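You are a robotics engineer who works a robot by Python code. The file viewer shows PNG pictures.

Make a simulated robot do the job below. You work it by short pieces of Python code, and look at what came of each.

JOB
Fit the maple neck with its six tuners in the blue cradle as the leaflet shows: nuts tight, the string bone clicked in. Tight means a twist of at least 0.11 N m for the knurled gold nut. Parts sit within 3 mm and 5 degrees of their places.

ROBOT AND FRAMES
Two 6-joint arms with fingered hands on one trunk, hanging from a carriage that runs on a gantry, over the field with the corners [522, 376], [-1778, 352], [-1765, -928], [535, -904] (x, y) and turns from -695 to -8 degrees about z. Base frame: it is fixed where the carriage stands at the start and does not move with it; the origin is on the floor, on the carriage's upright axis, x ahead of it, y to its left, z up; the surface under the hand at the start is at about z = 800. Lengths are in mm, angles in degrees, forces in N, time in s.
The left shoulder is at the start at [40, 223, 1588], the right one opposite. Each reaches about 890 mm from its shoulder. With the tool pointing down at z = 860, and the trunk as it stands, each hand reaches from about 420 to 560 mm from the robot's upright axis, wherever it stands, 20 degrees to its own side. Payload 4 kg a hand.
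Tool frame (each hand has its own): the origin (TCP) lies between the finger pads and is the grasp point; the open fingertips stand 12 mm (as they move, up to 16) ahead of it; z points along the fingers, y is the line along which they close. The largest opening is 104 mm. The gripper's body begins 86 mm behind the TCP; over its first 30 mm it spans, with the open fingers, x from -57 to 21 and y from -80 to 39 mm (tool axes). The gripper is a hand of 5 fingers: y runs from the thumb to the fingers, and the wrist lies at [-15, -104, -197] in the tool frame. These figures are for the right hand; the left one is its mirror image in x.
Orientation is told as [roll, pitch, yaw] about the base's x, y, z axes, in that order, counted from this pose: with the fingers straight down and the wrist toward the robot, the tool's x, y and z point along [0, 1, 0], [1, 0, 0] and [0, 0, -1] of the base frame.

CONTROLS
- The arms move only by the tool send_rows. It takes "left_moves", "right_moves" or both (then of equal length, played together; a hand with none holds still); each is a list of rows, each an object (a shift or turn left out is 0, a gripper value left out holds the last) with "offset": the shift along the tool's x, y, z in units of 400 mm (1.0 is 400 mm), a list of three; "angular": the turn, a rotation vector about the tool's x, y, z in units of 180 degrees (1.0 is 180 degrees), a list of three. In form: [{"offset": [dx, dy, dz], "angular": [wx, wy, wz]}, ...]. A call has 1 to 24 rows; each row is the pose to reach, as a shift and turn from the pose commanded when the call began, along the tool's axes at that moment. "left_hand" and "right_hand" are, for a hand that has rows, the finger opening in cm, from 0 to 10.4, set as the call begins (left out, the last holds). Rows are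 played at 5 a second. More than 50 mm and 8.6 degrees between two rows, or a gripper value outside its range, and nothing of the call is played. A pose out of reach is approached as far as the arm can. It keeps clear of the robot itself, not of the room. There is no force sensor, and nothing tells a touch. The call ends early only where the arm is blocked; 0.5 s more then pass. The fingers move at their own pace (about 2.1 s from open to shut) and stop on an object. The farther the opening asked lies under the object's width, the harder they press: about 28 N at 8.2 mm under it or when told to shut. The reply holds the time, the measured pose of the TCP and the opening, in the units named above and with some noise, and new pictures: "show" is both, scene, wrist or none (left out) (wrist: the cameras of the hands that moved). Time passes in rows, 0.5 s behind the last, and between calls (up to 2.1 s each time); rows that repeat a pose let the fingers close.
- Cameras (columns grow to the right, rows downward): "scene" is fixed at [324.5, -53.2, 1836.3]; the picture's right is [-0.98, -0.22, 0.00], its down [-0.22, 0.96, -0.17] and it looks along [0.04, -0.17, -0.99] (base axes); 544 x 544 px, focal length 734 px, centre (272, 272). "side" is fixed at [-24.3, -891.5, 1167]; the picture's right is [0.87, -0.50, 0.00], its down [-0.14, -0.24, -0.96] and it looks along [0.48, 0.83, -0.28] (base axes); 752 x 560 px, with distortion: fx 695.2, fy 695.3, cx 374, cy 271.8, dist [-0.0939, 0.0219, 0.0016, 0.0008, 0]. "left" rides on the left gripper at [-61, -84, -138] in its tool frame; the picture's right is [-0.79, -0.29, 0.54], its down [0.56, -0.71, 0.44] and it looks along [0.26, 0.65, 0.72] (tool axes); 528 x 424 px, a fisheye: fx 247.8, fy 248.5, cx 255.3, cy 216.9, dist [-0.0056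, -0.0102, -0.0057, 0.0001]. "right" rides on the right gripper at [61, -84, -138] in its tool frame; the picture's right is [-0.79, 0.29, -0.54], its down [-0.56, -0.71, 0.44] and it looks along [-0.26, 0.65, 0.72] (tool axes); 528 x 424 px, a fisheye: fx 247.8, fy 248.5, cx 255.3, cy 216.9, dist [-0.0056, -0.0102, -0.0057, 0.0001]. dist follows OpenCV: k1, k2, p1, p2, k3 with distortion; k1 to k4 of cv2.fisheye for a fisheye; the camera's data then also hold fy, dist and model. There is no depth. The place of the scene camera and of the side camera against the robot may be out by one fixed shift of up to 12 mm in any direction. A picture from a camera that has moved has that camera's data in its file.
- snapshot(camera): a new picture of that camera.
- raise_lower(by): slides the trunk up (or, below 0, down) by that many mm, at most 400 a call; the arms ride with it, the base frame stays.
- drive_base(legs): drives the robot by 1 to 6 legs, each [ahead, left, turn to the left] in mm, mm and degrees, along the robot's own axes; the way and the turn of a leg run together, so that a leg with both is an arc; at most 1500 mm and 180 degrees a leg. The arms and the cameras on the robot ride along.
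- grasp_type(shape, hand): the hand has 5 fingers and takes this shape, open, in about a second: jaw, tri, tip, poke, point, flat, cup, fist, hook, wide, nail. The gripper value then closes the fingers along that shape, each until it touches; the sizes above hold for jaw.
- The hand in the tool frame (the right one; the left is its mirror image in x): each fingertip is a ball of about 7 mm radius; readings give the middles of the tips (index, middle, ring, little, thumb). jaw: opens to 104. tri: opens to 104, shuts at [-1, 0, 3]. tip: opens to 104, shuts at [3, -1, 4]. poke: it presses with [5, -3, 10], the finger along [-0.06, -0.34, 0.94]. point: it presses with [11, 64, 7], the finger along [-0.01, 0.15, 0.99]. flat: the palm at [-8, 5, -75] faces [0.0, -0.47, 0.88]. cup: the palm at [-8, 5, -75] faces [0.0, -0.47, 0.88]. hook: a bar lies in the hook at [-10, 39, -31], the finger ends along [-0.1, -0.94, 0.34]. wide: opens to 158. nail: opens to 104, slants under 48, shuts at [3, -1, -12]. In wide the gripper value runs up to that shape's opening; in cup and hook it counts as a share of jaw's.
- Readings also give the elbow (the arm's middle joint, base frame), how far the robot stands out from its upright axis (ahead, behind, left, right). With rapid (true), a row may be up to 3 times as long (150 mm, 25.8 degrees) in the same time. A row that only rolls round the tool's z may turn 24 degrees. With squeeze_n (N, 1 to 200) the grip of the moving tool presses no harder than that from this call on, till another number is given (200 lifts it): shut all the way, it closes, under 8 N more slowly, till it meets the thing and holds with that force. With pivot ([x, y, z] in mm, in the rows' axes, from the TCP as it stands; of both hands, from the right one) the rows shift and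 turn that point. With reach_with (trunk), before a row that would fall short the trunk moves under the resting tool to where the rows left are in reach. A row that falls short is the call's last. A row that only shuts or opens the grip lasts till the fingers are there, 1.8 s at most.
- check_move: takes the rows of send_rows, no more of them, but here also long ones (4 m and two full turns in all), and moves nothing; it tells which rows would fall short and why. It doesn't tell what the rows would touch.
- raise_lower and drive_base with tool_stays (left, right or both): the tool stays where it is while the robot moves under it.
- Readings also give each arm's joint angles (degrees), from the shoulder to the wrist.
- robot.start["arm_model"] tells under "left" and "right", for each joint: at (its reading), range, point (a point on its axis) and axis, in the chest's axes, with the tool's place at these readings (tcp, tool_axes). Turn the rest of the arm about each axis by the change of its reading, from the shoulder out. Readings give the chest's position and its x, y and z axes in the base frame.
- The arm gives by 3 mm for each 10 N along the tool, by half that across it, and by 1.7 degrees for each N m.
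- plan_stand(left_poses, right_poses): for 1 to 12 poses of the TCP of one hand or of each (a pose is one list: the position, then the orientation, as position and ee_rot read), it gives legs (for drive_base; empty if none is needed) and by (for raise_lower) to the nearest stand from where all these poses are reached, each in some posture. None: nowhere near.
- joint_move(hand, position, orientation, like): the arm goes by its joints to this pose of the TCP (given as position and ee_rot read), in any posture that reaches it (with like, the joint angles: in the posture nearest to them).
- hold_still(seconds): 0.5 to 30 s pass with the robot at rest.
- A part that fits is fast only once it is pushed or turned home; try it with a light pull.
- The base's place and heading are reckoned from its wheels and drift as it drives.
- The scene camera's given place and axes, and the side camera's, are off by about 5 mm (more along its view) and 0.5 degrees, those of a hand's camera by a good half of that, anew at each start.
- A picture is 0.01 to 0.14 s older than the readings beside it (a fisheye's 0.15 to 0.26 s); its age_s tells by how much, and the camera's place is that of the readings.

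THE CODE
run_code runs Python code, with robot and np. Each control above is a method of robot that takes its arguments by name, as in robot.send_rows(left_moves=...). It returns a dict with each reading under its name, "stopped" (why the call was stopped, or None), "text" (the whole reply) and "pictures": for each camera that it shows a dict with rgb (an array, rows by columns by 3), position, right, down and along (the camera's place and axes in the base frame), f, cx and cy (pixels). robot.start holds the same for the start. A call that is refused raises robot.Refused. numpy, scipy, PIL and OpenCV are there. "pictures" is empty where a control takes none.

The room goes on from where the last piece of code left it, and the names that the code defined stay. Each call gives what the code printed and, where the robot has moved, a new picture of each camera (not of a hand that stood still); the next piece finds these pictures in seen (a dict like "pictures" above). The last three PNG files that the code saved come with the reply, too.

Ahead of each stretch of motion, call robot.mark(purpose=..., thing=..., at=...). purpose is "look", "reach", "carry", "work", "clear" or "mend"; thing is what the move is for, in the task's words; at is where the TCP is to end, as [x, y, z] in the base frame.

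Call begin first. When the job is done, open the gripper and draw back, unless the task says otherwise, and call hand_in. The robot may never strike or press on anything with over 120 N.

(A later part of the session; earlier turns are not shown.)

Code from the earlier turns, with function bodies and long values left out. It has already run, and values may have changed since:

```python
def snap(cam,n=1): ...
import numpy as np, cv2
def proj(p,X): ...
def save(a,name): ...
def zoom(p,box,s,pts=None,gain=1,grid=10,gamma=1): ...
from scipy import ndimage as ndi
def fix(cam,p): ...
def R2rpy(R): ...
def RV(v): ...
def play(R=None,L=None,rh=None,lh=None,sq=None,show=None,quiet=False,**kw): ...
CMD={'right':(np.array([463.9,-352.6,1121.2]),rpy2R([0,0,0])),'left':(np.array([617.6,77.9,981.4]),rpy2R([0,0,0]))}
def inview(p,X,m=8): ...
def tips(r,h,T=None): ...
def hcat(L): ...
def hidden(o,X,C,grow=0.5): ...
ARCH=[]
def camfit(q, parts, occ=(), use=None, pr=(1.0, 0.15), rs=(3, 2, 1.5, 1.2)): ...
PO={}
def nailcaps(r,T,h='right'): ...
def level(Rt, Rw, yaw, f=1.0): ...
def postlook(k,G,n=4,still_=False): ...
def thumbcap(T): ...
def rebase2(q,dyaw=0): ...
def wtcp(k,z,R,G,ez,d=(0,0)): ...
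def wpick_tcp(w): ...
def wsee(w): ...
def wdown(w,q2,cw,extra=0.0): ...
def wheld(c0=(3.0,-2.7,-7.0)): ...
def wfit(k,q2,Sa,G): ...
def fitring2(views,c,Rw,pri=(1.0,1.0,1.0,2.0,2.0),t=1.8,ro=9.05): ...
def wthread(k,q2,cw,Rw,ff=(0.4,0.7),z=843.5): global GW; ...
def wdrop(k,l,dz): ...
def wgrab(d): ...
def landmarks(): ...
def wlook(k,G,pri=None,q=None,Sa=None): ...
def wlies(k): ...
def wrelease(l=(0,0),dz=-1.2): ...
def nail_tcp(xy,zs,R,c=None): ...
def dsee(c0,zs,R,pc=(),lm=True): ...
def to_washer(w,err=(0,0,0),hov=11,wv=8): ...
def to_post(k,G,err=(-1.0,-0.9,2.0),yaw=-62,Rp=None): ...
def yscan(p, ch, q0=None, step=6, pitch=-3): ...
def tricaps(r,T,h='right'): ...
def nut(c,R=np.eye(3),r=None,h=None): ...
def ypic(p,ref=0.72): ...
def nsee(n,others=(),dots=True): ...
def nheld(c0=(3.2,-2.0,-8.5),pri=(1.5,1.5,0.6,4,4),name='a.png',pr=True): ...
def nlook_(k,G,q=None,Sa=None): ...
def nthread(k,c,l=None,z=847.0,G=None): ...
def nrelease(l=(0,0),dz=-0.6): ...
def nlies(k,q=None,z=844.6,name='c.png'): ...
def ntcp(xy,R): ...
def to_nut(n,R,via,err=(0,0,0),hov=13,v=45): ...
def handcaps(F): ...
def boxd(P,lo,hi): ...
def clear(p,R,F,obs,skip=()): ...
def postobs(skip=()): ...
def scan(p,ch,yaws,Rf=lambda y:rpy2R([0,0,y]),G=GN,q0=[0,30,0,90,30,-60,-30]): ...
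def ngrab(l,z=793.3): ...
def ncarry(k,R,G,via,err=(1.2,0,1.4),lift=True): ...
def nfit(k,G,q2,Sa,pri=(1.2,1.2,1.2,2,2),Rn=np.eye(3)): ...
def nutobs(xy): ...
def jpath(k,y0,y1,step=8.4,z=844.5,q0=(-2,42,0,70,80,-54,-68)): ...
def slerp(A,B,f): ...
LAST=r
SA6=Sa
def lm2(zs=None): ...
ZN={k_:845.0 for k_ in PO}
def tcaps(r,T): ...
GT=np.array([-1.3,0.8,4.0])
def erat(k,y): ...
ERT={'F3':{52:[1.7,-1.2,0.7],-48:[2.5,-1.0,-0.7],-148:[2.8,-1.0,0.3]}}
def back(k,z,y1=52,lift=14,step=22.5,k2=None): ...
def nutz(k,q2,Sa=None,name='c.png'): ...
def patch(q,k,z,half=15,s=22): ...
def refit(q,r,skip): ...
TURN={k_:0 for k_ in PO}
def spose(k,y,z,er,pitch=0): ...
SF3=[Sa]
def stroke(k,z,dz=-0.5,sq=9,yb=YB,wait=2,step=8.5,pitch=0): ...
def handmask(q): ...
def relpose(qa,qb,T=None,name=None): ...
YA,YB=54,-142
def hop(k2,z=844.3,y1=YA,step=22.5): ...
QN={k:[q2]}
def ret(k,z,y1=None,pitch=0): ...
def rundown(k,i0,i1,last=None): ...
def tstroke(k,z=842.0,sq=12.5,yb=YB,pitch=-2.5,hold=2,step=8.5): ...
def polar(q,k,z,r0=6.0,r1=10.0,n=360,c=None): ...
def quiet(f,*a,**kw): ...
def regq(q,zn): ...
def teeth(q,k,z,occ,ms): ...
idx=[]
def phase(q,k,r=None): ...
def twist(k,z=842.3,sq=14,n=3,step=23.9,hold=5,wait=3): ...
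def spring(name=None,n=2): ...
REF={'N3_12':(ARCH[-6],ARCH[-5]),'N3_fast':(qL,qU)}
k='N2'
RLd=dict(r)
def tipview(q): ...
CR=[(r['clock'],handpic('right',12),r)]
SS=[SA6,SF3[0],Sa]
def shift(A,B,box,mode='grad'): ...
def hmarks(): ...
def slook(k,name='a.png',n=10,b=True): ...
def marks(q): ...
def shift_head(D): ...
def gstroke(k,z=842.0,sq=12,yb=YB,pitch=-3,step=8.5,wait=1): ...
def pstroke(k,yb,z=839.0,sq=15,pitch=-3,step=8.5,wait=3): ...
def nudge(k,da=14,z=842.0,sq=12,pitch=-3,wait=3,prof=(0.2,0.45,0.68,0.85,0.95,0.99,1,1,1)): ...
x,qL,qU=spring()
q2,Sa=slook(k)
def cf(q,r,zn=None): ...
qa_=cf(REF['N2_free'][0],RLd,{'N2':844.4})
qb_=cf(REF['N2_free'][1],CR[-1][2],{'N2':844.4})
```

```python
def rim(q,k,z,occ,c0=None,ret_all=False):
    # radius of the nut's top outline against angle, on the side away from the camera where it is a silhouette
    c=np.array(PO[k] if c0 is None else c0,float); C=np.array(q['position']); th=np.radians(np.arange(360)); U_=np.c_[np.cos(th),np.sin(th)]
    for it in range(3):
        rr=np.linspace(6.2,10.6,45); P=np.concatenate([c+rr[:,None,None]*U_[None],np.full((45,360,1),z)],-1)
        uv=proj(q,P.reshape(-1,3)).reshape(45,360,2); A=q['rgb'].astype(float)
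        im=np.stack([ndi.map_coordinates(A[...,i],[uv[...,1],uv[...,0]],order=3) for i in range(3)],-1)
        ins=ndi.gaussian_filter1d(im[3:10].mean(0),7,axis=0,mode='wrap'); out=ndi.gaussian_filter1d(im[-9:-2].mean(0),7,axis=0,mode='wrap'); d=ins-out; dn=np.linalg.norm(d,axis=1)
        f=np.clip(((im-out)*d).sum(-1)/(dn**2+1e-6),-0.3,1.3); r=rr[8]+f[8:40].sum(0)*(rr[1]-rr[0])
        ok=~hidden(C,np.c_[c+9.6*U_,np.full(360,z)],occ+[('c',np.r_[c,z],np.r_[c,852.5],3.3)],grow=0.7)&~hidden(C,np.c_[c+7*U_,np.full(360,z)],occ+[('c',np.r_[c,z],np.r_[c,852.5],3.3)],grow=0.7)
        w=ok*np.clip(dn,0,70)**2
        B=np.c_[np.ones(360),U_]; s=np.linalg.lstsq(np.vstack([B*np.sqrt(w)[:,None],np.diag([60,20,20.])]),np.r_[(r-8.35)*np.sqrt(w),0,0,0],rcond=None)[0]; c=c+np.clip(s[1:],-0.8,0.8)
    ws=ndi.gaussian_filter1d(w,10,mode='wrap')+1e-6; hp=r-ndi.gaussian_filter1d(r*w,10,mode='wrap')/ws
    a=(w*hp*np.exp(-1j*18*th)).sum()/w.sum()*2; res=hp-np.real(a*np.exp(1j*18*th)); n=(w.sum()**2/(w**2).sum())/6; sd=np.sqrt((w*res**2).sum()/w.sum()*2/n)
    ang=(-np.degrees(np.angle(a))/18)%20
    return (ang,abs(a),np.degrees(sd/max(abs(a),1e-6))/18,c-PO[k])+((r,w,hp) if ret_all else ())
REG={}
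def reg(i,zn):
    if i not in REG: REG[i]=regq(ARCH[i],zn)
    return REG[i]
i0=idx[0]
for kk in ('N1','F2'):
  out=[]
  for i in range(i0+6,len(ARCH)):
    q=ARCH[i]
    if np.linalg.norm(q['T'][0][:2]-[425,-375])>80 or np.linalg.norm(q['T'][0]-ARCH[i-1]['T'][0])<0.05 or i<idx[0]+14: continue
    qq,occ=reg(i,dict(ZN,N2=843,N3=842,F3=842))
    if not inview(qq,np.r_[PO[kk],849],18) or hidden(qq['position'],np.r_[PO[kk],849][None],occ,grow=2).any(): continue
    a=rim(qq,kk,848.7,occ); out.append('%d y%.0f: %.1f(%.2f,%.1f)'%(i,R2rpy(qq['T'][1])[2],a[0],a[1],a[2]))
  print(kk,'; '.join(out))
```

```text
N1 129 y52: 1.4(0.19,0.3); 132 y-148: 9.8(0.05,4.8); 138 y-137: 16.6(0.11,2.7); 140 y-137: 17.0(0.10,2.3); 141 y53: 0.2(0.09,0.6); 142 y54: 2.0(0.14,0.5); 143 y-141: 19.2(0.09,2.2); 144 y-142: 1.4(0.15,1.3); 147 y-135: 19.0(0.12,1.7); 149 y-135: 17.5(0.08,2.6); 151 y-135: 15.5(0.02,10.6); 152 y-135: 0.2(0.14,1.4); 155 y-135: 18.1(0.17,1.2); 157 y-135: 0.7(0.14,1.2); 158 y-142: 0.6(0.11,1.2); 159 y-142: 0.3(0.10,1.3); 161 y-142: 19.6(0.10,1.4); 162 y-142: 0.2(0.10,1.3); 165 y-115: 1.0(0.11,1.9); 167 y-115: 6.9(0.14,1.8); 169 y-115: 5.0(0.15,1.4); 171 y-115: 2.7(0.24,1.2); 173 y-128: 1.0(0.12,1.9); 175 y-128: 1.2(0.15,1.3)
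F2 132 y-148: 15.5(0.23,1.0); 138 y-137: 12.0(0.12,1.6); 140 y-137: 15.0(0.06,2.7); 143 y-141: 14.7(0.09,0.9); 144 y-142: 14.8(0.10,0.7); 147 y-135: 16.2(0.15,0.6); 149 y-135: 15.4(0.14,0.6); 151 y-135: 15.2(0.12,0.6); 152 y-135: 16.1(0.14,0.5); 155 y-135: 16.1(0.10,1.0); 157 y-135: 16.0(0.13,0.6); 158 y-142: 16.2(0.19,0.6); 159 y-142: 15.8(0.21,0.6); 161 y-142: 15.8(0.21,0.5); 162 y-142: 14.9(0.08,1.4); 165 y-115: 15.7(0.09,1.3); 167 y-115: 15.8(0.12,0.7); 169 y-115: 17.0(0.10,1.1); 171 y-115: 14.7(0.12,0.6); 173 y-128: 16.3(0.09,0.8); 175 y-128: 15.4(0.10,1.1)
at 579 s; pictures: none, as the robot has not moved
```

```python
for kk,ia in (('F3',137),('N3',143),('N2',163)):
  out=[]
  for i in range(ia,len(ARCH)):
    q=ARCH[i]
    if np.linalg.norm(q['T'][0]-ARCH[i-1]['T'][0])<0.05: continue
    qq,occ=reg(i,dict(ZN,N2=843,N3=842,F3=842))
    if not inview(qq,np.r_[PO[kk],845],18) or hidden(qq['position'],np.r_[PO[kk],845][None],occ,grow=0).any(): continue
    a=rim(qq,kk,844.8,occ); out.append('%d y%.0f: %.1f(%.2f,%.1f)'%(i,R2rpy(qq['T'][1])[2],a[0],a[1],a[2]))
  print(kk,'; '.join(out))
for i in range(136,len(ARCH)): print(i,ARCH[i]['T'][0].round(0),np.round(R2rpy(ARCH[i]['T'][1]),0),end=' | ')
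```

```text
F3 137 y-48: 7.2(0.06,4.3); 138 y-137: 0.4(0.19,4.3); 140 y-137: 9.4(0.10,2.2); 143 y-141: 11.0(0.09,1.7); 144 y-142: 8.1(0.13,0.7); 147 y-135: 8.6(0.05,2.4); 149 y-135: 10.7(0.10,2.1); 151 y-135: 9.1(0.12,0.8); 152 y-135: 10.0(0.13,0.6); 155 y-135: 10.4(0.13,1.2); 157 y-135: 9.5(0.07,2.1); 158 y-142: 7.3(0.14,0.8); 159 y-142: 7.0(0.18,0.6); 161 y-142: 7.4(0.16,0.8); 162 y-142: 8.3(0.15,0.8); 165 y-115: 11.0(0.10,1.5); 167 y-115: 8.8(0.11,0.8); 169 y-115: 9.3(0.13,0.9); 171 y-115: 9.9(0.13,0.9); 173 y-128: 10.2(0.08,2.0); 175 y-128: 10.3(0.04,5.0)
N3 143 y-141: 11.0(0.37,1.7); 144 y-142: 10.8(0.24,1.5); 147 y-135: 3.1(0.23,2.9); 149 y-135: 13.8(0.17,1.1); 151 y-135: 6.7(0.03,5.3); 152 y-135: 11.9(0.13,0.8); 154 y44: 10.8(0.02,10.7); 163 y43: 16.9(0.03,7.5)
N2 163 y43: 16.9(0.04,3.9); 165 y-115: 6.0(0.08,6.6); 167 y-115: 17.1(0.13,1.5); 169 y-115: 7.4(0.11,3.2); 171 y-115: 0.4(0.15,1.6); 173 y-128: 3.7(0.35,2.3); 175 y-128: 4.4(0.15,1.2)
136 [ 446. -331.  850.] [  0.  -0. -48.] | 137 [ 446. -331.  847.] [ -0.  -4. -48.] | 138 [ 448. -332.  845.] [   0.   -3. -137.] | 139 [ 448. -332.  845.] [   0.   -3. -137.] | 140 [ 446. -333.  843.] [   0.   -3. -137.] | 141 [ 396. -332.  849.] [-0. -0. 54.] | 142 [ 396. -333.  848.] [-0.  0. 54.] | 143 [ 399. -333.  846.] [   0.   -0. -142.] | 144 [ 399. -333.  846.] [   0.   -0. -142.] | 145 [ 399. -333.  846.] [   0.   -0. -142.] | 146 [ 399. -333.  846.] [   0.   -0. -142.] | 147 [ 400. -333.  846.] [   0.   -3. -135.] | 148 [ 400. -333.  846.] [   0.   -3. -135.] | 149 [ 400. -333.  846.] [   0.   -3. -135.] | 150 [ 400. -333.  846.] [   0.   -3. -135.] | 151 [ 399. -332.  848.] [   0.   -0. -135.] | 152 [ 399. -333.  846.] [   0.   -0. -135.] | 153 [ 399. -333.  846.] [   0.   -0. -135.] | 154 [ 396. -375.  848.] [-0.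  0. 44.] | 155 [ 400. -375.  849.] [   0.   -3. -135.] | 156 [ 400. -375.  849.] [   0.   -3. -135.] | 157 [ 400. -375.  849.] [   0.   -3. -135.] | 158 [ 399. -376.  847.] [   0.   -3. -142.] | 159 [ 399. -376.  847.] [   0.   -3. -142.] | 160 [ 399. -376.  847.] [   0.   -3. -142.] | 161 [ 399. -376.  847.] [   0.   -3. -142.] | 162 [ 400. -375.  847.] [   0.   -3. -142.] | 163 [ 397. -375.  847.] [-0. -3. 44.] | 164 [ 397. -375.  847.] [-0. -3. 44.] | 165 [ 399. -375.  849.] [   0.   -3. -114.] | 166 [ 399. -375.  849.] [   0.   -3. -114.] | 167 [ 399. -375.  846.] [   0.   -3. -114.] | 168 [ 399. -375.  846.] [   0.   -3. -114.] | 169 [ 402. -374.  849.] [   0.   -3. -114.] | 170 [ 402. -374.  849.] [   0.   -3. -114.] | 171 [ 399. -375.  846.] [   0.   -3. -114.] | 172 [ 399. -375.  846.] [   0.   -3. -114.] | 173 [ 399. -375.  846.] [   0.   -3. -128.] | 174 [ 399. -375.  846.] [   0.   -3. -128.] | 175 [ 400. -375.  847.] [   0.   -3. -128.] | 176 [ 400. -375.  847.] [   0.   -3. -128.] |
at 579 s; pictures: none, as the robot has not moved
```

```python
def stripes(S,k,zc,dxy=(0,0),span=42,full=False):
    C=np.array(S['position']); c=np.array(PO[k])+dxy; a0=np.degrees(np.arctan2(C[1]-c[1],C[0]-c[0])); th=np.radians(a0+np.arange(-span,span+1,1.0)); zz=zc+np.linspace(-2.6,1.8,9)
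    P=np.stack([np.broadcast_to(c[0]+8.3*np.cos(th),(9,len(th))),np.broadcast_to(c[1]+8.3*np.sin(th),(9,len(th))),np.broadcast_to(zz[:,None],(9,len(th)))],-1)
    uv=proj(S,P.reshape(-1,3)).reshape(9,-1,2); A=np.mean([p['rgb'].astype(float) for p in S['all']],0) if 'all' in S else S['rgb'].astype(float)
    g=np.log(A[...,0]*0.3+A[...,1]*0.6+A[...,2]*0.1+3); s=ndi.map_coordinates(g,[uv[...,1],uv[...,0]],order=5).mean(0)
    u=np.linspace(-1,1,len(th)); B=np.c_[np.vander(u,6),np.cos(18*th),np.sin(18*th)]; w=np.cos(u*1.2)
    x=np.linalg.lstsq(B*w[:,None],s*w,rcond=None)[0]; res=(s-B@x)*w
    return round(np.degrees(np.arctan2(x[-1],x[-2]))/18%20,1),round(np.hypot(*x[-2:])*100,2),round(res.std()*100,2)
Sn=fix('side',snap('side',40)); print('all' in Sn,'all' in SA6)
for kk,zc in(('N1',845),('F1',845),('F2',845),('N3',841),('F3',841)):
    print(kk,[stripes(S,kk,zc,d) for S,d in((SA6,(0.45,0.6)),(SF3[0],(0.3,0.4)),(SS[2],(0,0)),(Sa,(0,0)),(Sn,(0,0)))])
save(zoom(Sn,(435,345,565,425),10,gamma=0.7),'a.png')
```

```text
True True
N1 [(np.float64(4.5), np.float64(0.58), np.float64(0.39)), (np.float64(0.6), np.float64(0.72), np.float64(0.41)), (np.float64(1.2), np.float64(1.22), np.float64(0.54)), (np.float64(8.4), np.float64(1.05), np.float64(0.44)), (np.float64(8.2), np.float64(1.18), np.float64(0.44))]
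F1 [(np.float64(19.1), np.float64(0.83), np.float64(0.78)), (np.float64(18.0), np.float64(0.77), np.float64(0.95)), (np.float64(0.4), np.float64(1.62), np.float64(1.08)), (np.float64(1.5), np.float64(0.95), np.float64(0.71)), (np.float64(1.4), np.float64(0.94), np.float64(0.74))]
F2 [(np.float64(14.3), np.float64(1.39), np.float64(1.05)), (np.float64(12.9), np.float64(0.76), np.float64(0.53)), (np.float64(19.5), np.float64(1.21), np.float64(0.52)), (np.float64(18.3), np.float64(1.77), np.float64(0.72)), (np.float64(18.4), np.float64(1.78), np.float64(0.73))]
N3 [(np.float64(2.9), np.float64(0.67), np.float64(2.0)), (np.float64(1.2), np.float64(2.49), np.float64(2.15)), (np.float64(16.2), np.float64(1.74), np.float64(1.47)), (np.float64(16.7), np.float64(0.23), np.float64(1.0)), (np.float64(18.0), np.float64(0.47), np.float64(0.98))]
F3 [(np.float64(10.9), np.float64(1.97), np.float64(1.74)), (np.float64(8.2), np.float64(2.24), np.float64(1.24)), (np.float64(9.9), np.float64(1.56), np.float64(1.55)), (np.float64(18.6), np.float64(3.01), np.float64(3.85)), (np.float64(18.4), np.float64(3.15), np.float64(3.77))]
at 579 s; pictures: a.png
```

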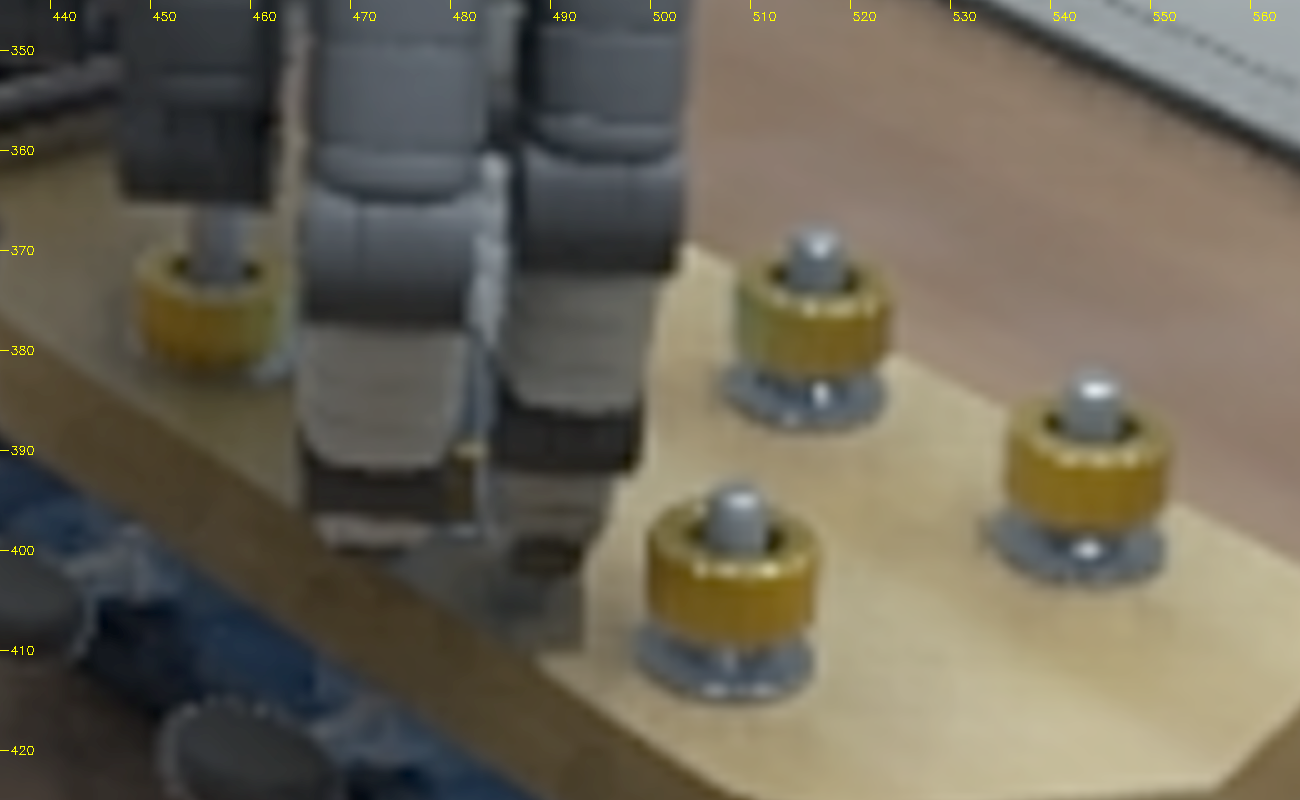

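```python
def regrip(k,da,z=841.8,pitch=-3,up=5):
    p0,R=CMD['right']; ya=R2rpy(R)[2]; n=int(np.ceil(da/8.3))+1; fs=np.r_[np.linspace(0,0.97,n)[1:],1]
    P=[spose(k,ya+da*f,z+up*np.sin(np.pi*f),erat(k,ya+da*f),pitch) for f in fs]
    return play(R=P,rh=26,quiet=True)
def cmp2(qa,qb,k):
    A=[rim(q,k,844.8,tcaps(q['rd'],q['T']),ret_all=True) for q in (qa,qb)]; w=np.sqrt(A[0][5]*A[1][5])
    print('teeth',[(round(a[0],1),round(a[1],2),round(a[2],1)) for a in A])
    cs=[(w*A[0][6]*np.roll(A[1][6],s_)).sum()/np.sqrt((w*A[0][6]**2).sum()*(w*np.roll(A[1][6],s_)**2).sum()) for s_ in range(-10,11,2)]; print('corr by shift -10..10',np.round(cs,2))
    save(hcat([patch(q,k,845,half=13,s=24) for q in (qa,qb)]),'c.png')
robot.mark(purpose='work',thing='knurled gold nut',at=CMD['right'][0].tolist())
regrip(k,30)
r=nudge(k,da=30,z=841.8,prof=(0.27,0.54,0.8,0.96,1))
q2,Sa=slook(k,name='b.png')
p0=CMD['right']; r=play(R=[p0,p0],rh=26,quiet=True)
q2,Sa=slook(k); QN[k].append(q2); cmp2(*QN[k][-2:],k)
```

```text
nudge N2 to -128.2 None w 1.3 [[6.0, 4.9, 4.1], [-10.0, 8.5, 4.4], [-0.4, -5.8, 1.0]] meas-cmd [ 2.7 -0.8  5.5] [-0.1, -3.0, -128.7]
camfit [ 0.12 -0.63  0.29 -0.3  -0.05 -0.05] [0.06 0.06 0.13 0.1  0.08 0.05] 0.7 tcp-cmd [ 2.43 -1.46  3.76]
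 yaw -129 nut in tool [-1.46  0.89  8.41] tips [[6.0, 4.9, 4.1], [-10.0, 8.5, 4.4], [-0.4, -5.8, 1.0]] r [ 8.3 11.3  7.2] z [845.5 845.4 848. ]
camfit [-0.89 -0.71 -1.5  -0.33 -0.06 -0.23] [0.06 0.06 0.15 0.11 0.09 0.05] 0.73 tcp-cmd [ 1.13 -1.96 -0.4 ]
 yaw -129 nut in tool [-0.75 -0.07  4.19] tips [[7.4, 19.6, 3.9], [-10.3, 20.5, 3.4], [0.5, -21.5, 2.5]] r [21.2 22.6 21.5] z [842.4 842.9 841.5]
teeth [(np.float64(3.8), np.float64(0.12), np.float64(1.7)), (np.float64(17.0), np.float64(0.12), np.float64(1.5))]
corr by shift -10..10 [-0.22 -0.26 -0.21 -0.09  0.09  0.26  0.38  0.38  0.25  0.   -0.27]
at 587 s; pictures: scene, side, b.png, a.png, c.png
```

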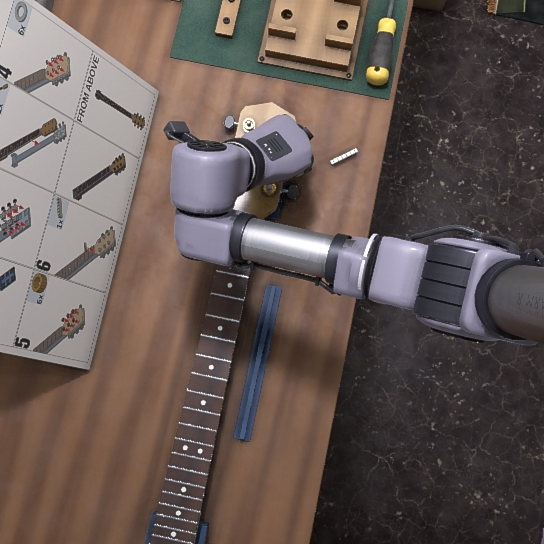

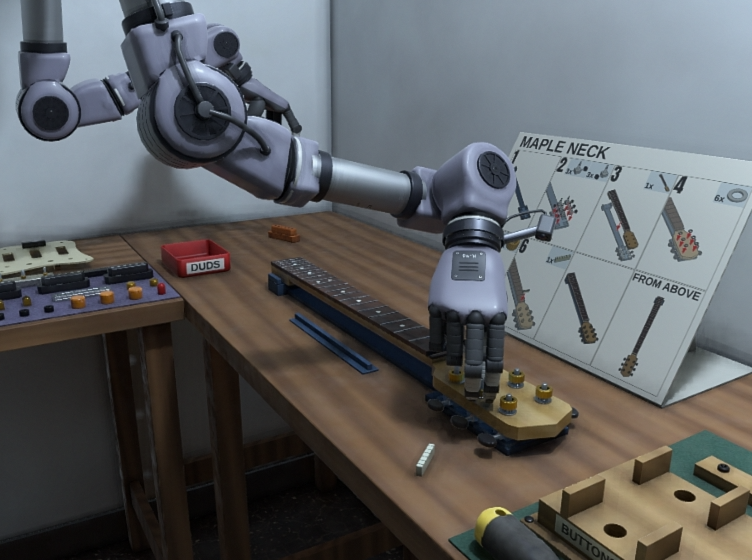

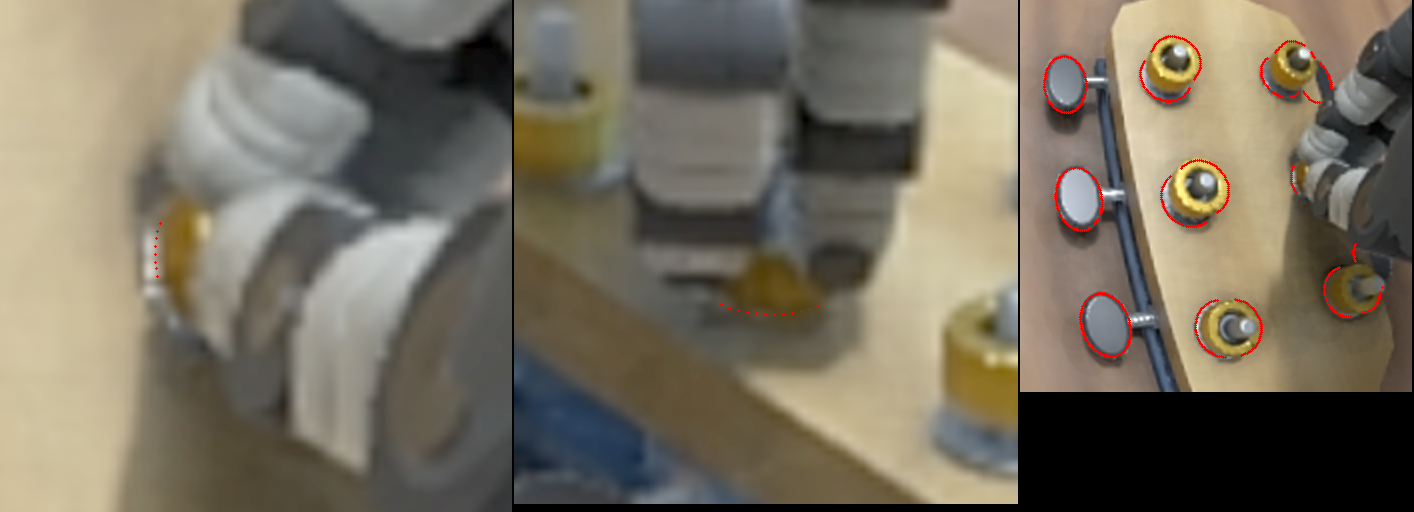

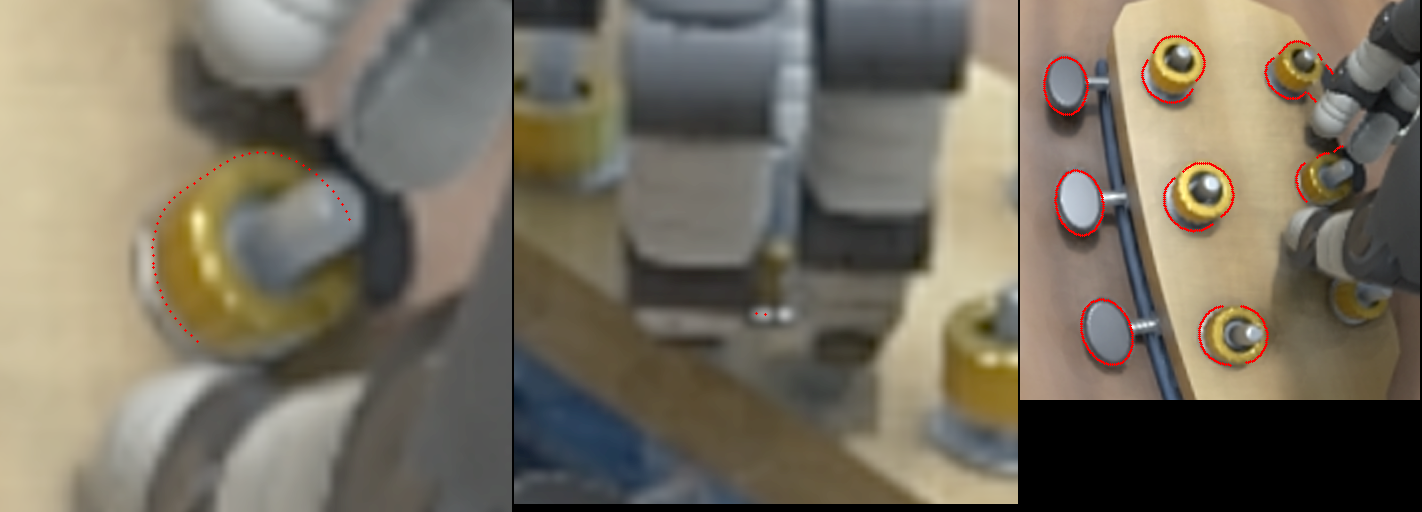

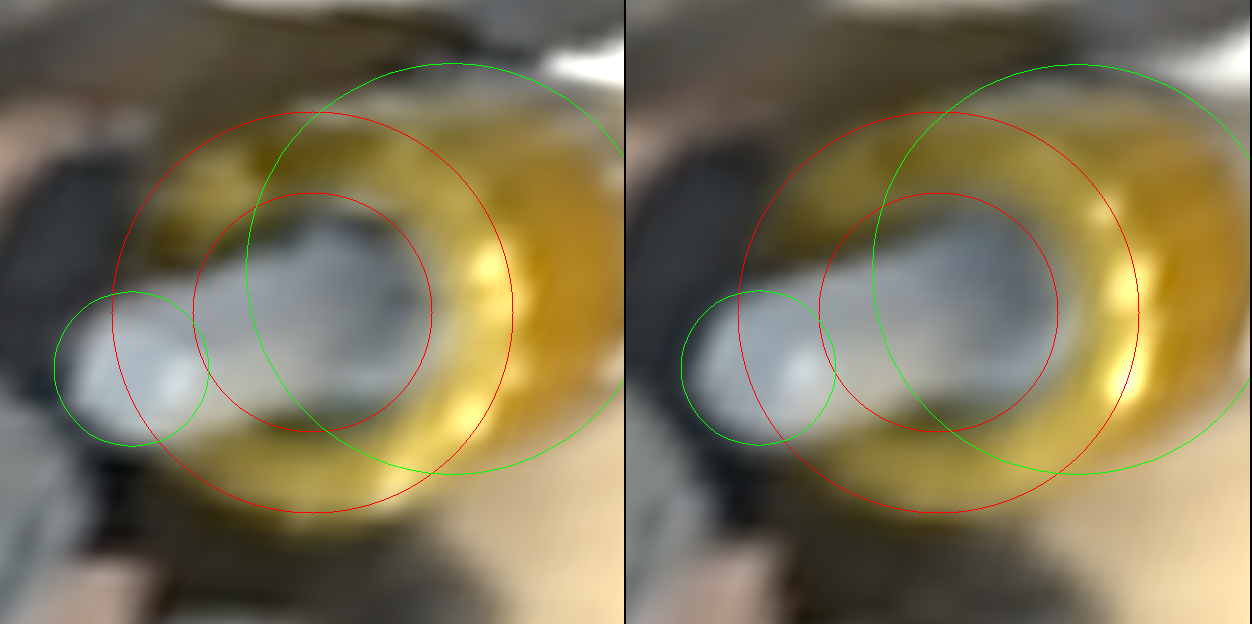

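```python
import inspect
q,Sa=slook('N2','a.png')
S=fix('scene',snap('scene',4))
from PIL import Image
Image.fromarray(Sa['rgb']).resize((1504,1120),Image.BICUBIC).save('b.png')
Image.fromarray(q['rgb']).resize((1056,848),Image.BICUBIC).save('c.png')
```

```text
camfit [-0.89 -0.74 -1.26 -0.31 -0.1  -0.28] [0.06 0.06 0.15 0.11 0.09 0.05] 0.72 tcp-cmd [ 1.13 -2.04 -0.13]
 yaw -129 nut in tool [-0.81 -0.15  4.45] tips [[7.4, 19.6, 3.9], [-10.3, 20.5, 3.4], [0.5, -21.5, 2.5]] r [21.3 22.7 21.5] z [842.7 843.1 841.8]
at 592 s; pictures: a.png, b.png, c.png
```

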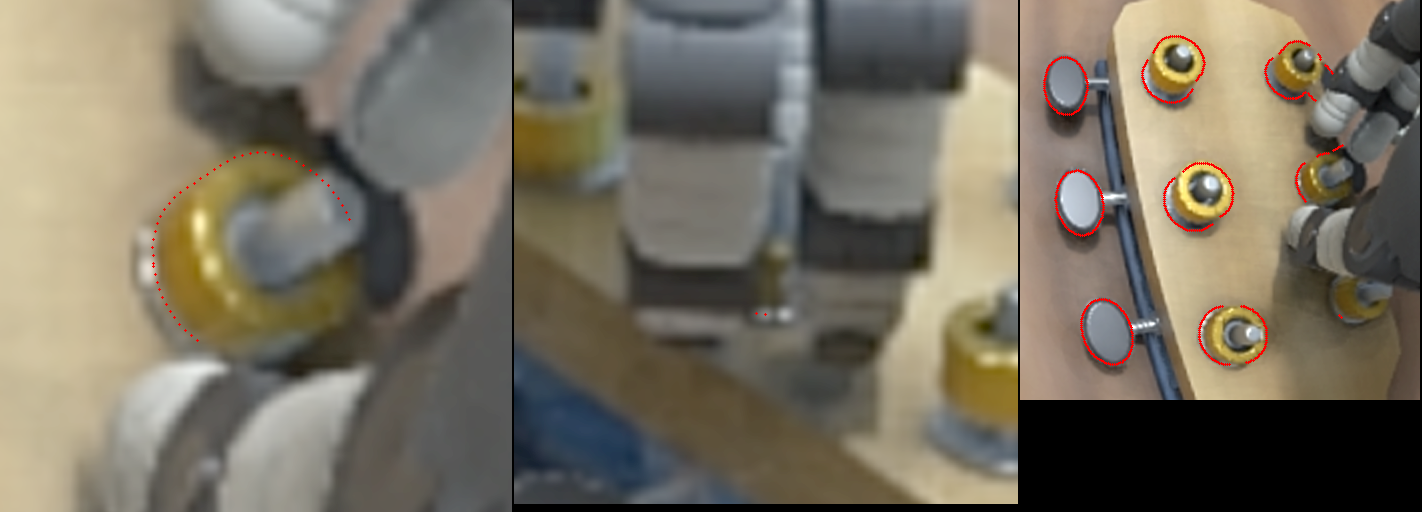

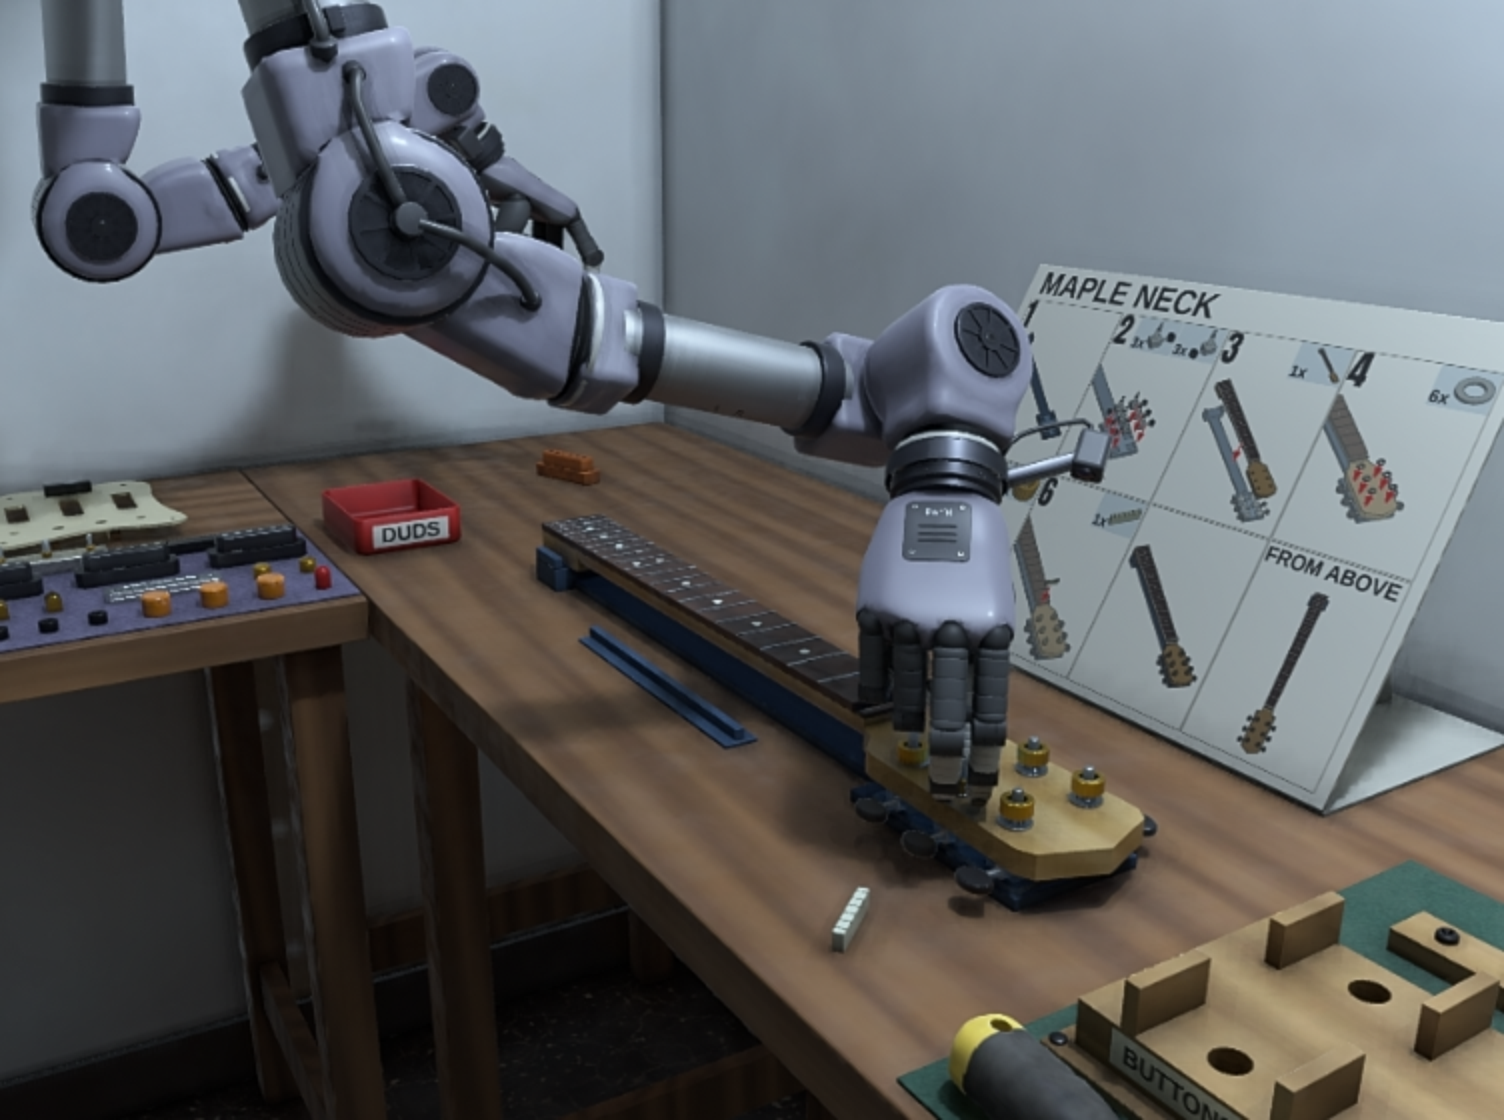

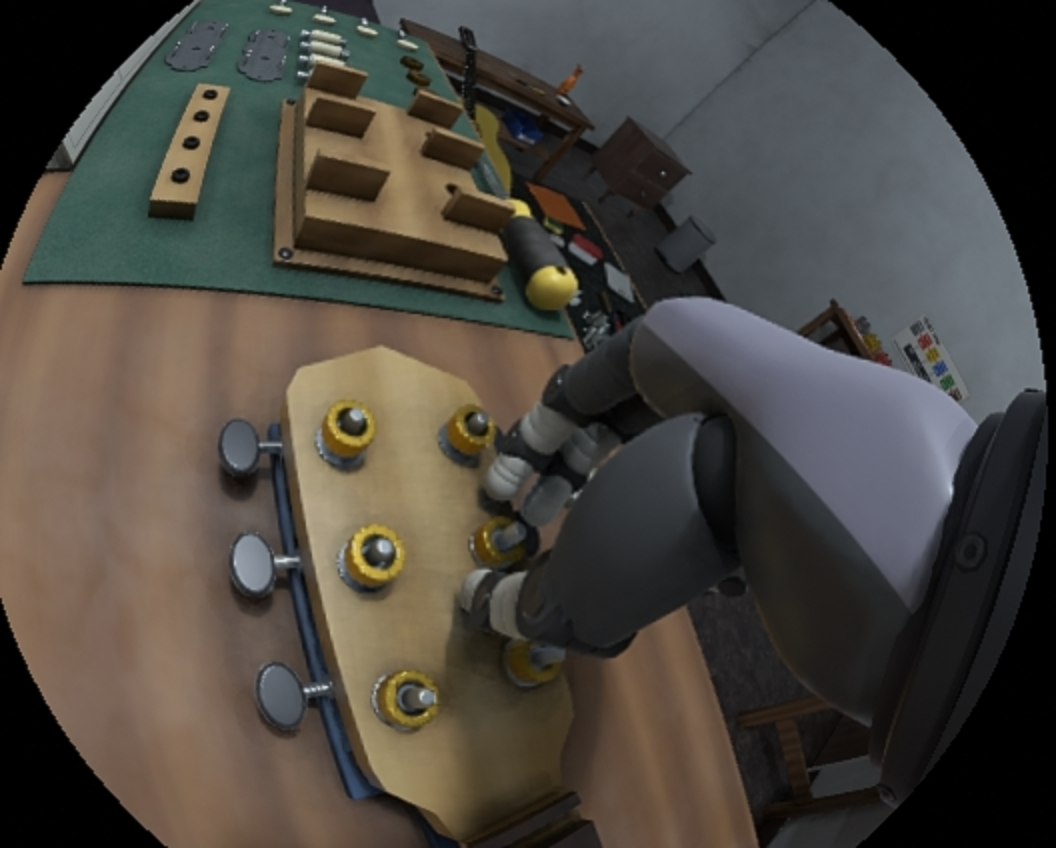

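```python
k='F2'
r=hop(k,z=844.3,y1=YA)
q,Sa=slook(k,'a.png'); QF2a=q
for kk in ('N1','N2','N3'):
    try: print(kk,[np.round(v,2) for v in rim(q,kk,844.8 if ZN[kk]<842 else 848.8,tcaps(q['rd'],q['T']))])
    except Exception as e: print(kk,e)
save(hcat([patch(q,kk,845 if ZN[kk]<842 else 849,half=13,s=18) for kk in ('N1','N2','N3')]),'b.png')
```

```text
camfit [ 0.54 -1.28 -1.5   0.06 -0.21 -0.27] [0.06 0.06 0.16 0.11 0.1  0.05] 0.74 tcp-cmd [ 2.27 -2.84 -1.08]
 yaw 54 nut in tool [-0.31  2.    2.13] tips [[7.1, 21.1, 4.6], [-10.3, 20.5, 3.4], [-0.4, -21.0, 3.6]] r [20.5 21.  23. ] z [842.5 843.8 843.5]
N1 [np.float64(1.6), np.float64(0.11), np.float64(0.68), array([ 0.26, -0.3 ])]
N2 [np.float64(18.74), np.float64(0.19), np.float64(0.47), array([-0.25, -0.62])]
N3 [np.float64(17.41), np.float64(0.15), np.float64(0.66), array([-0.27, -0.34])]
at 596 s; pictures: scene, right, side, a.png, b.png
```

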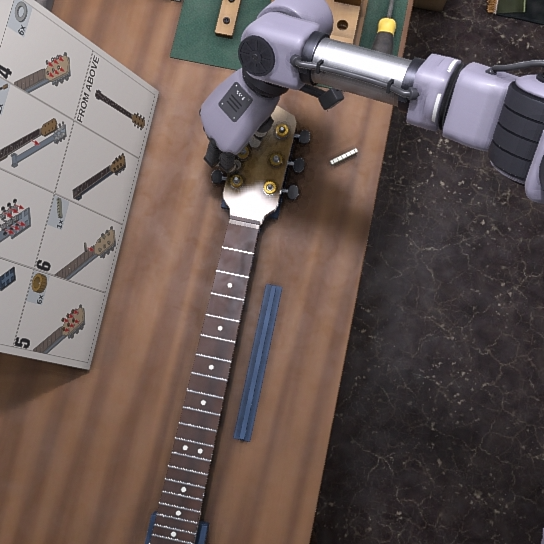

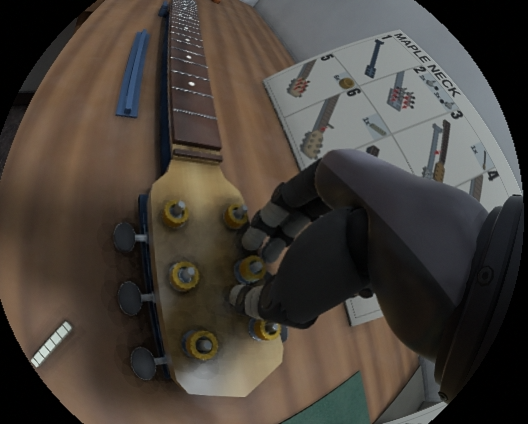

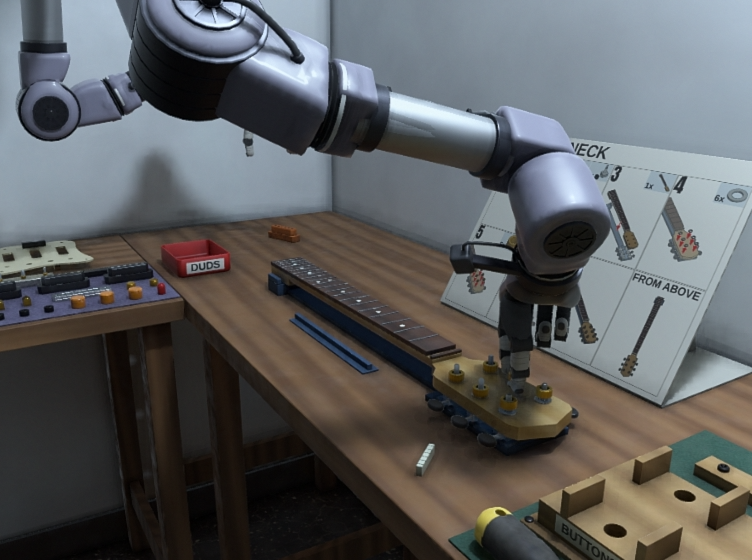

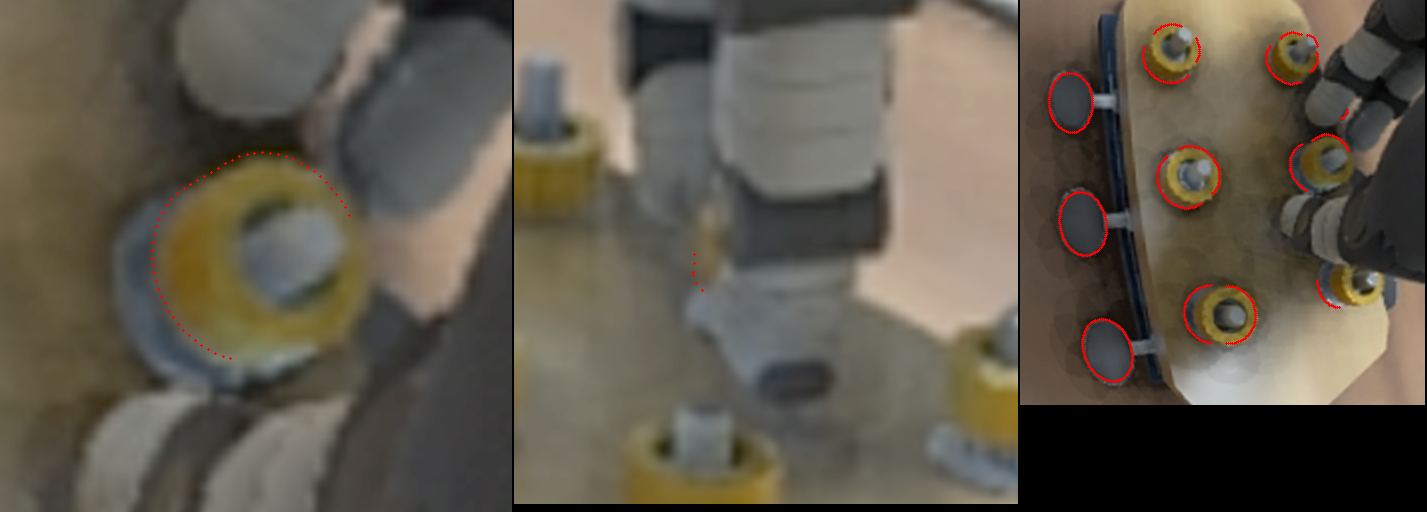

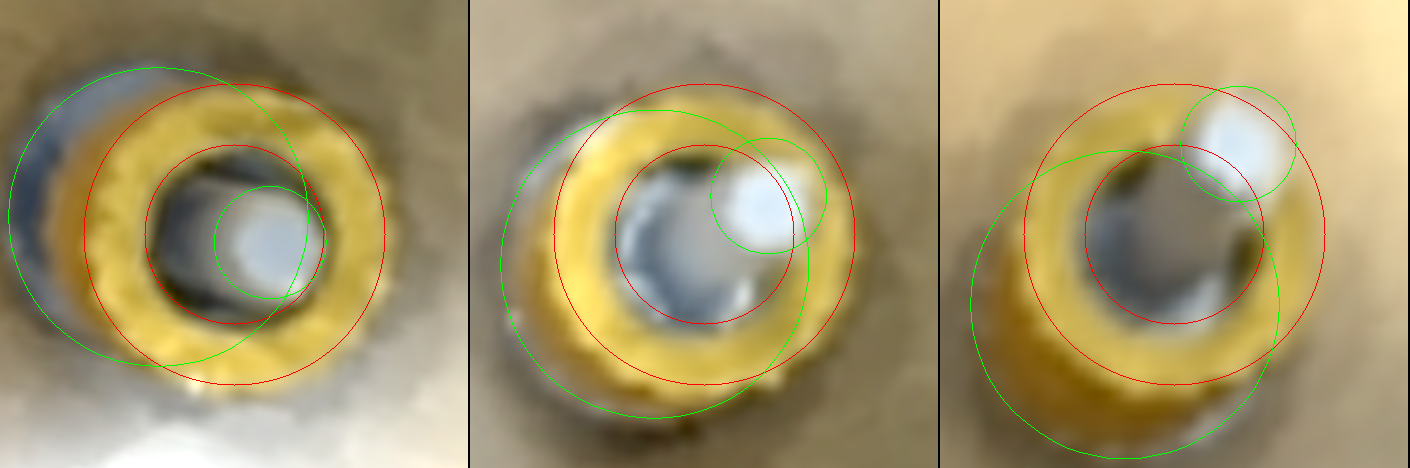

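```python
print('meas-cmd',np.array(LAST['right_position'])-CMD['right'][0],LAST['right_ee_rot'],LAST['chest position'] if 'chest position' in LAST else [x for x in LAST.keys()])
```

```text
meas-cmd [ 2.8  -2.46  0.7 ] [-0.2, 0.1, 53.8] [61.1, 95.7, 1447.3]
at 596 s; pictures: none, as the robot has not moved
```

```python
ERT['F2']={52:[2.2,-2.2,-0.4],-48:[2.2,-1.3,-0.4],-148:[2.2,-1.4,0.0]}
robot.mark(purpose='work',thing='knurled gold nut',at=[*PO[k],846.0])
rundown(k,0,2)
q,Sa=slook(k,'a.png')
save(hcat([patch(QF2a,k,849,half=15,s=16),patch(q,k,ZN[k]+4,half=15,s=16)]),'b.png'); print(ZN[k], np.array(LAST['right_position'])-CMD['right'][0])
```

```text
stroke F2 to -142.0 None w 8.3 [[5.9, 10.9, 4.3], [-10.3, 11.6, 2.8], [-0.2, -12.8, 3.4]] meas-cmd [ 2.8 -2.7  2.4] [0.4, -0.3, -142.4] total 196
stroke F2 to -142.0 None w 10.1 [[6.0, 10.0, 2.7], [-10.3, 10.1, 3.3], [-1.6, -13.2, 2.0]] meas-cmd [ 2.3 -3.7  0.2] [0.3, -0.1, -142.3] total 392
camfit [ 0.14 -0.99  0.49  0.07 -0.33 -0.07] [0.06 0.06 0.15 0.11 0.1  0.05] 0.7 tcp-cmd [ 1.35 -1.47  1.64]
 yaw 54 nut in tool [-2.38  0.69  5.64] tips [[6.9, 19.5, 2.5], [-10.5, 19.8, 3.7], [0.0, -21.1, 3.0]] r [21.  20.7 21.9] z [846.8 845.7 846.1]
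843.6171111111111 [ 2.2  -0.26  2.2 ]
at 617 s; pictures: scene, side, a.png, b.png
```

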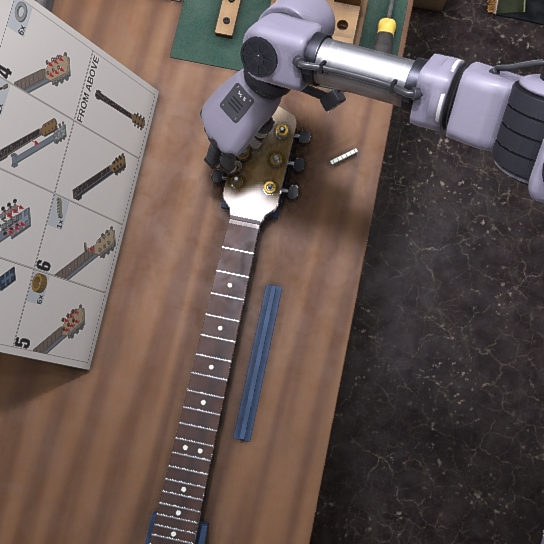

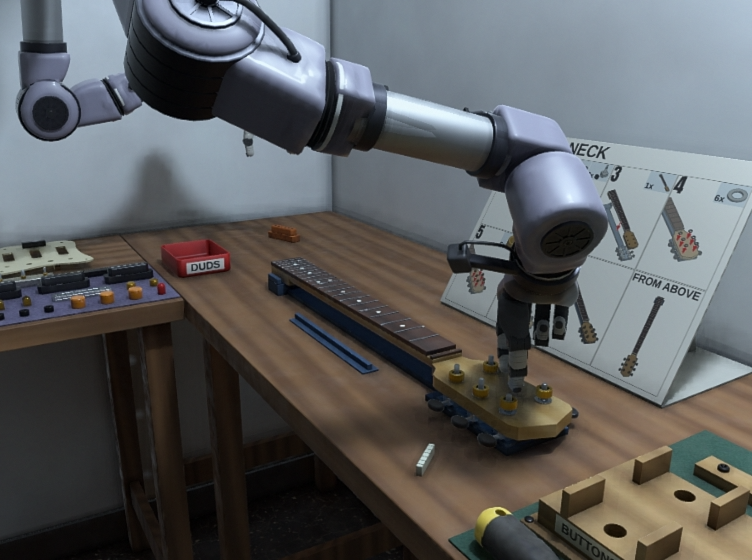

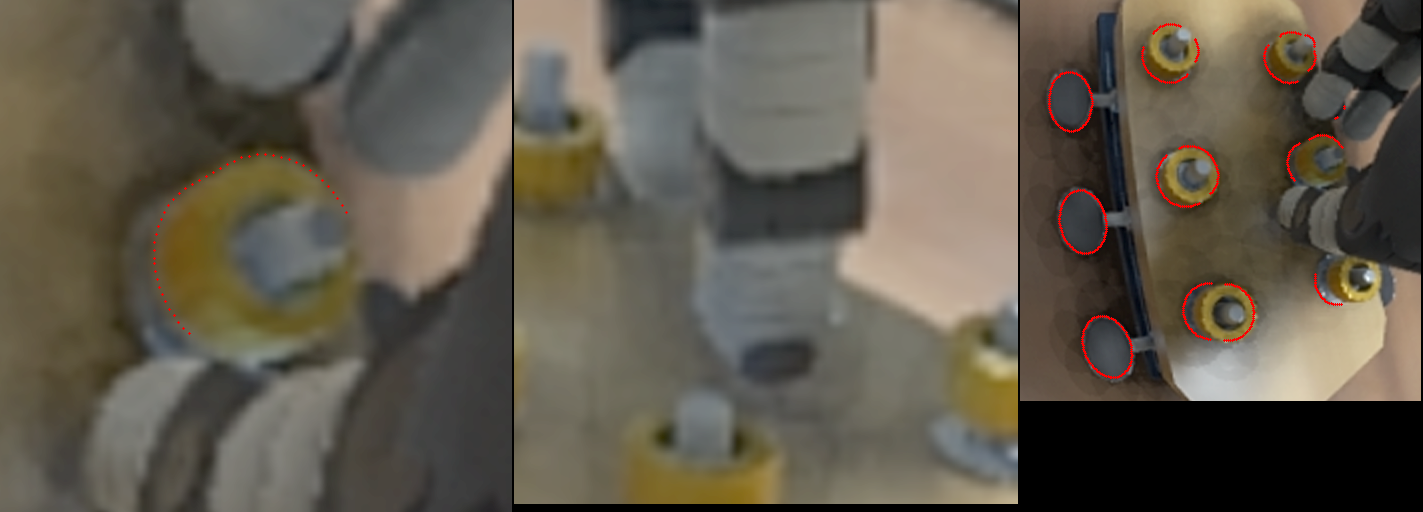

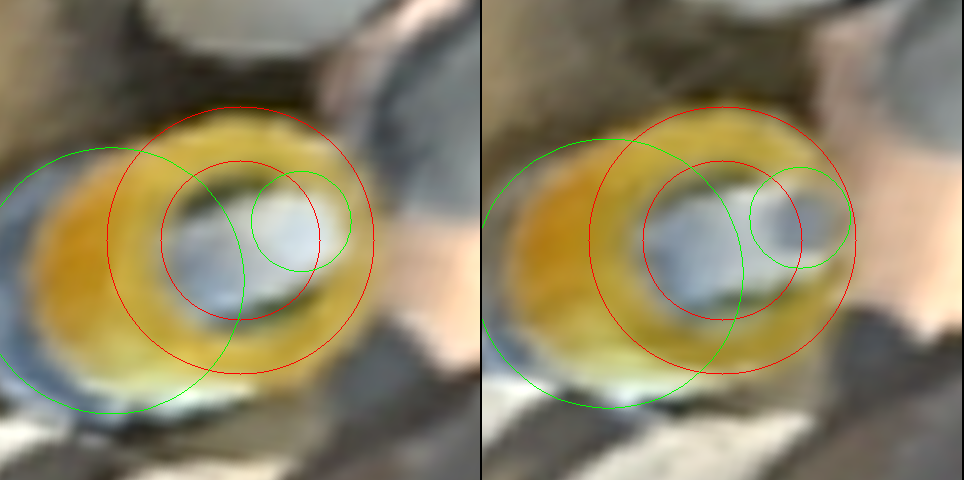

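```python
ERT['F2']={52:[1.9,-1.8,0.9],-48:[2.1,-1.5,0.2],-148:[2.0,-2.0,0.2]}
rundown(k,2,5,last=dict(z=842.0,y1=44,pitch=-3))
q,Sa=slook(k,'a.png'); QF2b=q
save(hcat([patch(QF2a,k,849,half=15,s=16),patch(q,k,ZN[k]+4,half=15,s=16)]),'b.png'); print(ZN[k], np.array(LAST['right_position'])-CMD['right'][0])
```

```text
stroke F2 to -142.0 None w 7.7 [[5.9, 11.3, 4.2], [-10.0, 11.6, 4.5], [-1.3, -12.8, 3.4]] meas-cmd [ 2.5 -2.9  0. ] [0.3, -0.1, -142.3] total 588
stroke F2 to -142.0 None w 6.7 [[6.4, 8.9, 3.3], [-10.1, 9.6, 4.4], [0.0, -10.8, 3.7]] meas-cmd [ 1.8 -2.   0.3] [0.2, 0.0, -142.0] total 784
stroke F2 to -142.0 None w 0.0 [[5.6, 6.9, 4.0], [-10.5, 8.6, 3.8], [-2.1, -10.5, 3.8]] meas-cmd [ 2.3 -1.5  1.8] [0.3, -0.1, -142.0] total 980
camfit [ 0.63 -1.06 -0.27  0.04 -0.24 -0.27] [0.06 0.06 0.14 0.11 0.1  0.05] 0.69 tcp-cmd [ 2.73 -2.75  1.37]
 yaw 44 nut in tool [0.01 0.83 4.98] tips [[6.7, 19.2, 4.5], [-10.2, 20.3, 3.3], [-0.7, -21.6, 3.2]] r [19.5 21.9 22.5] z [843.  844.3 842.1]
841.5427777777778 [ 3.53 -2.56  3.29]
at 648 s; pictures: scene, right, side, a.png, b.png
```

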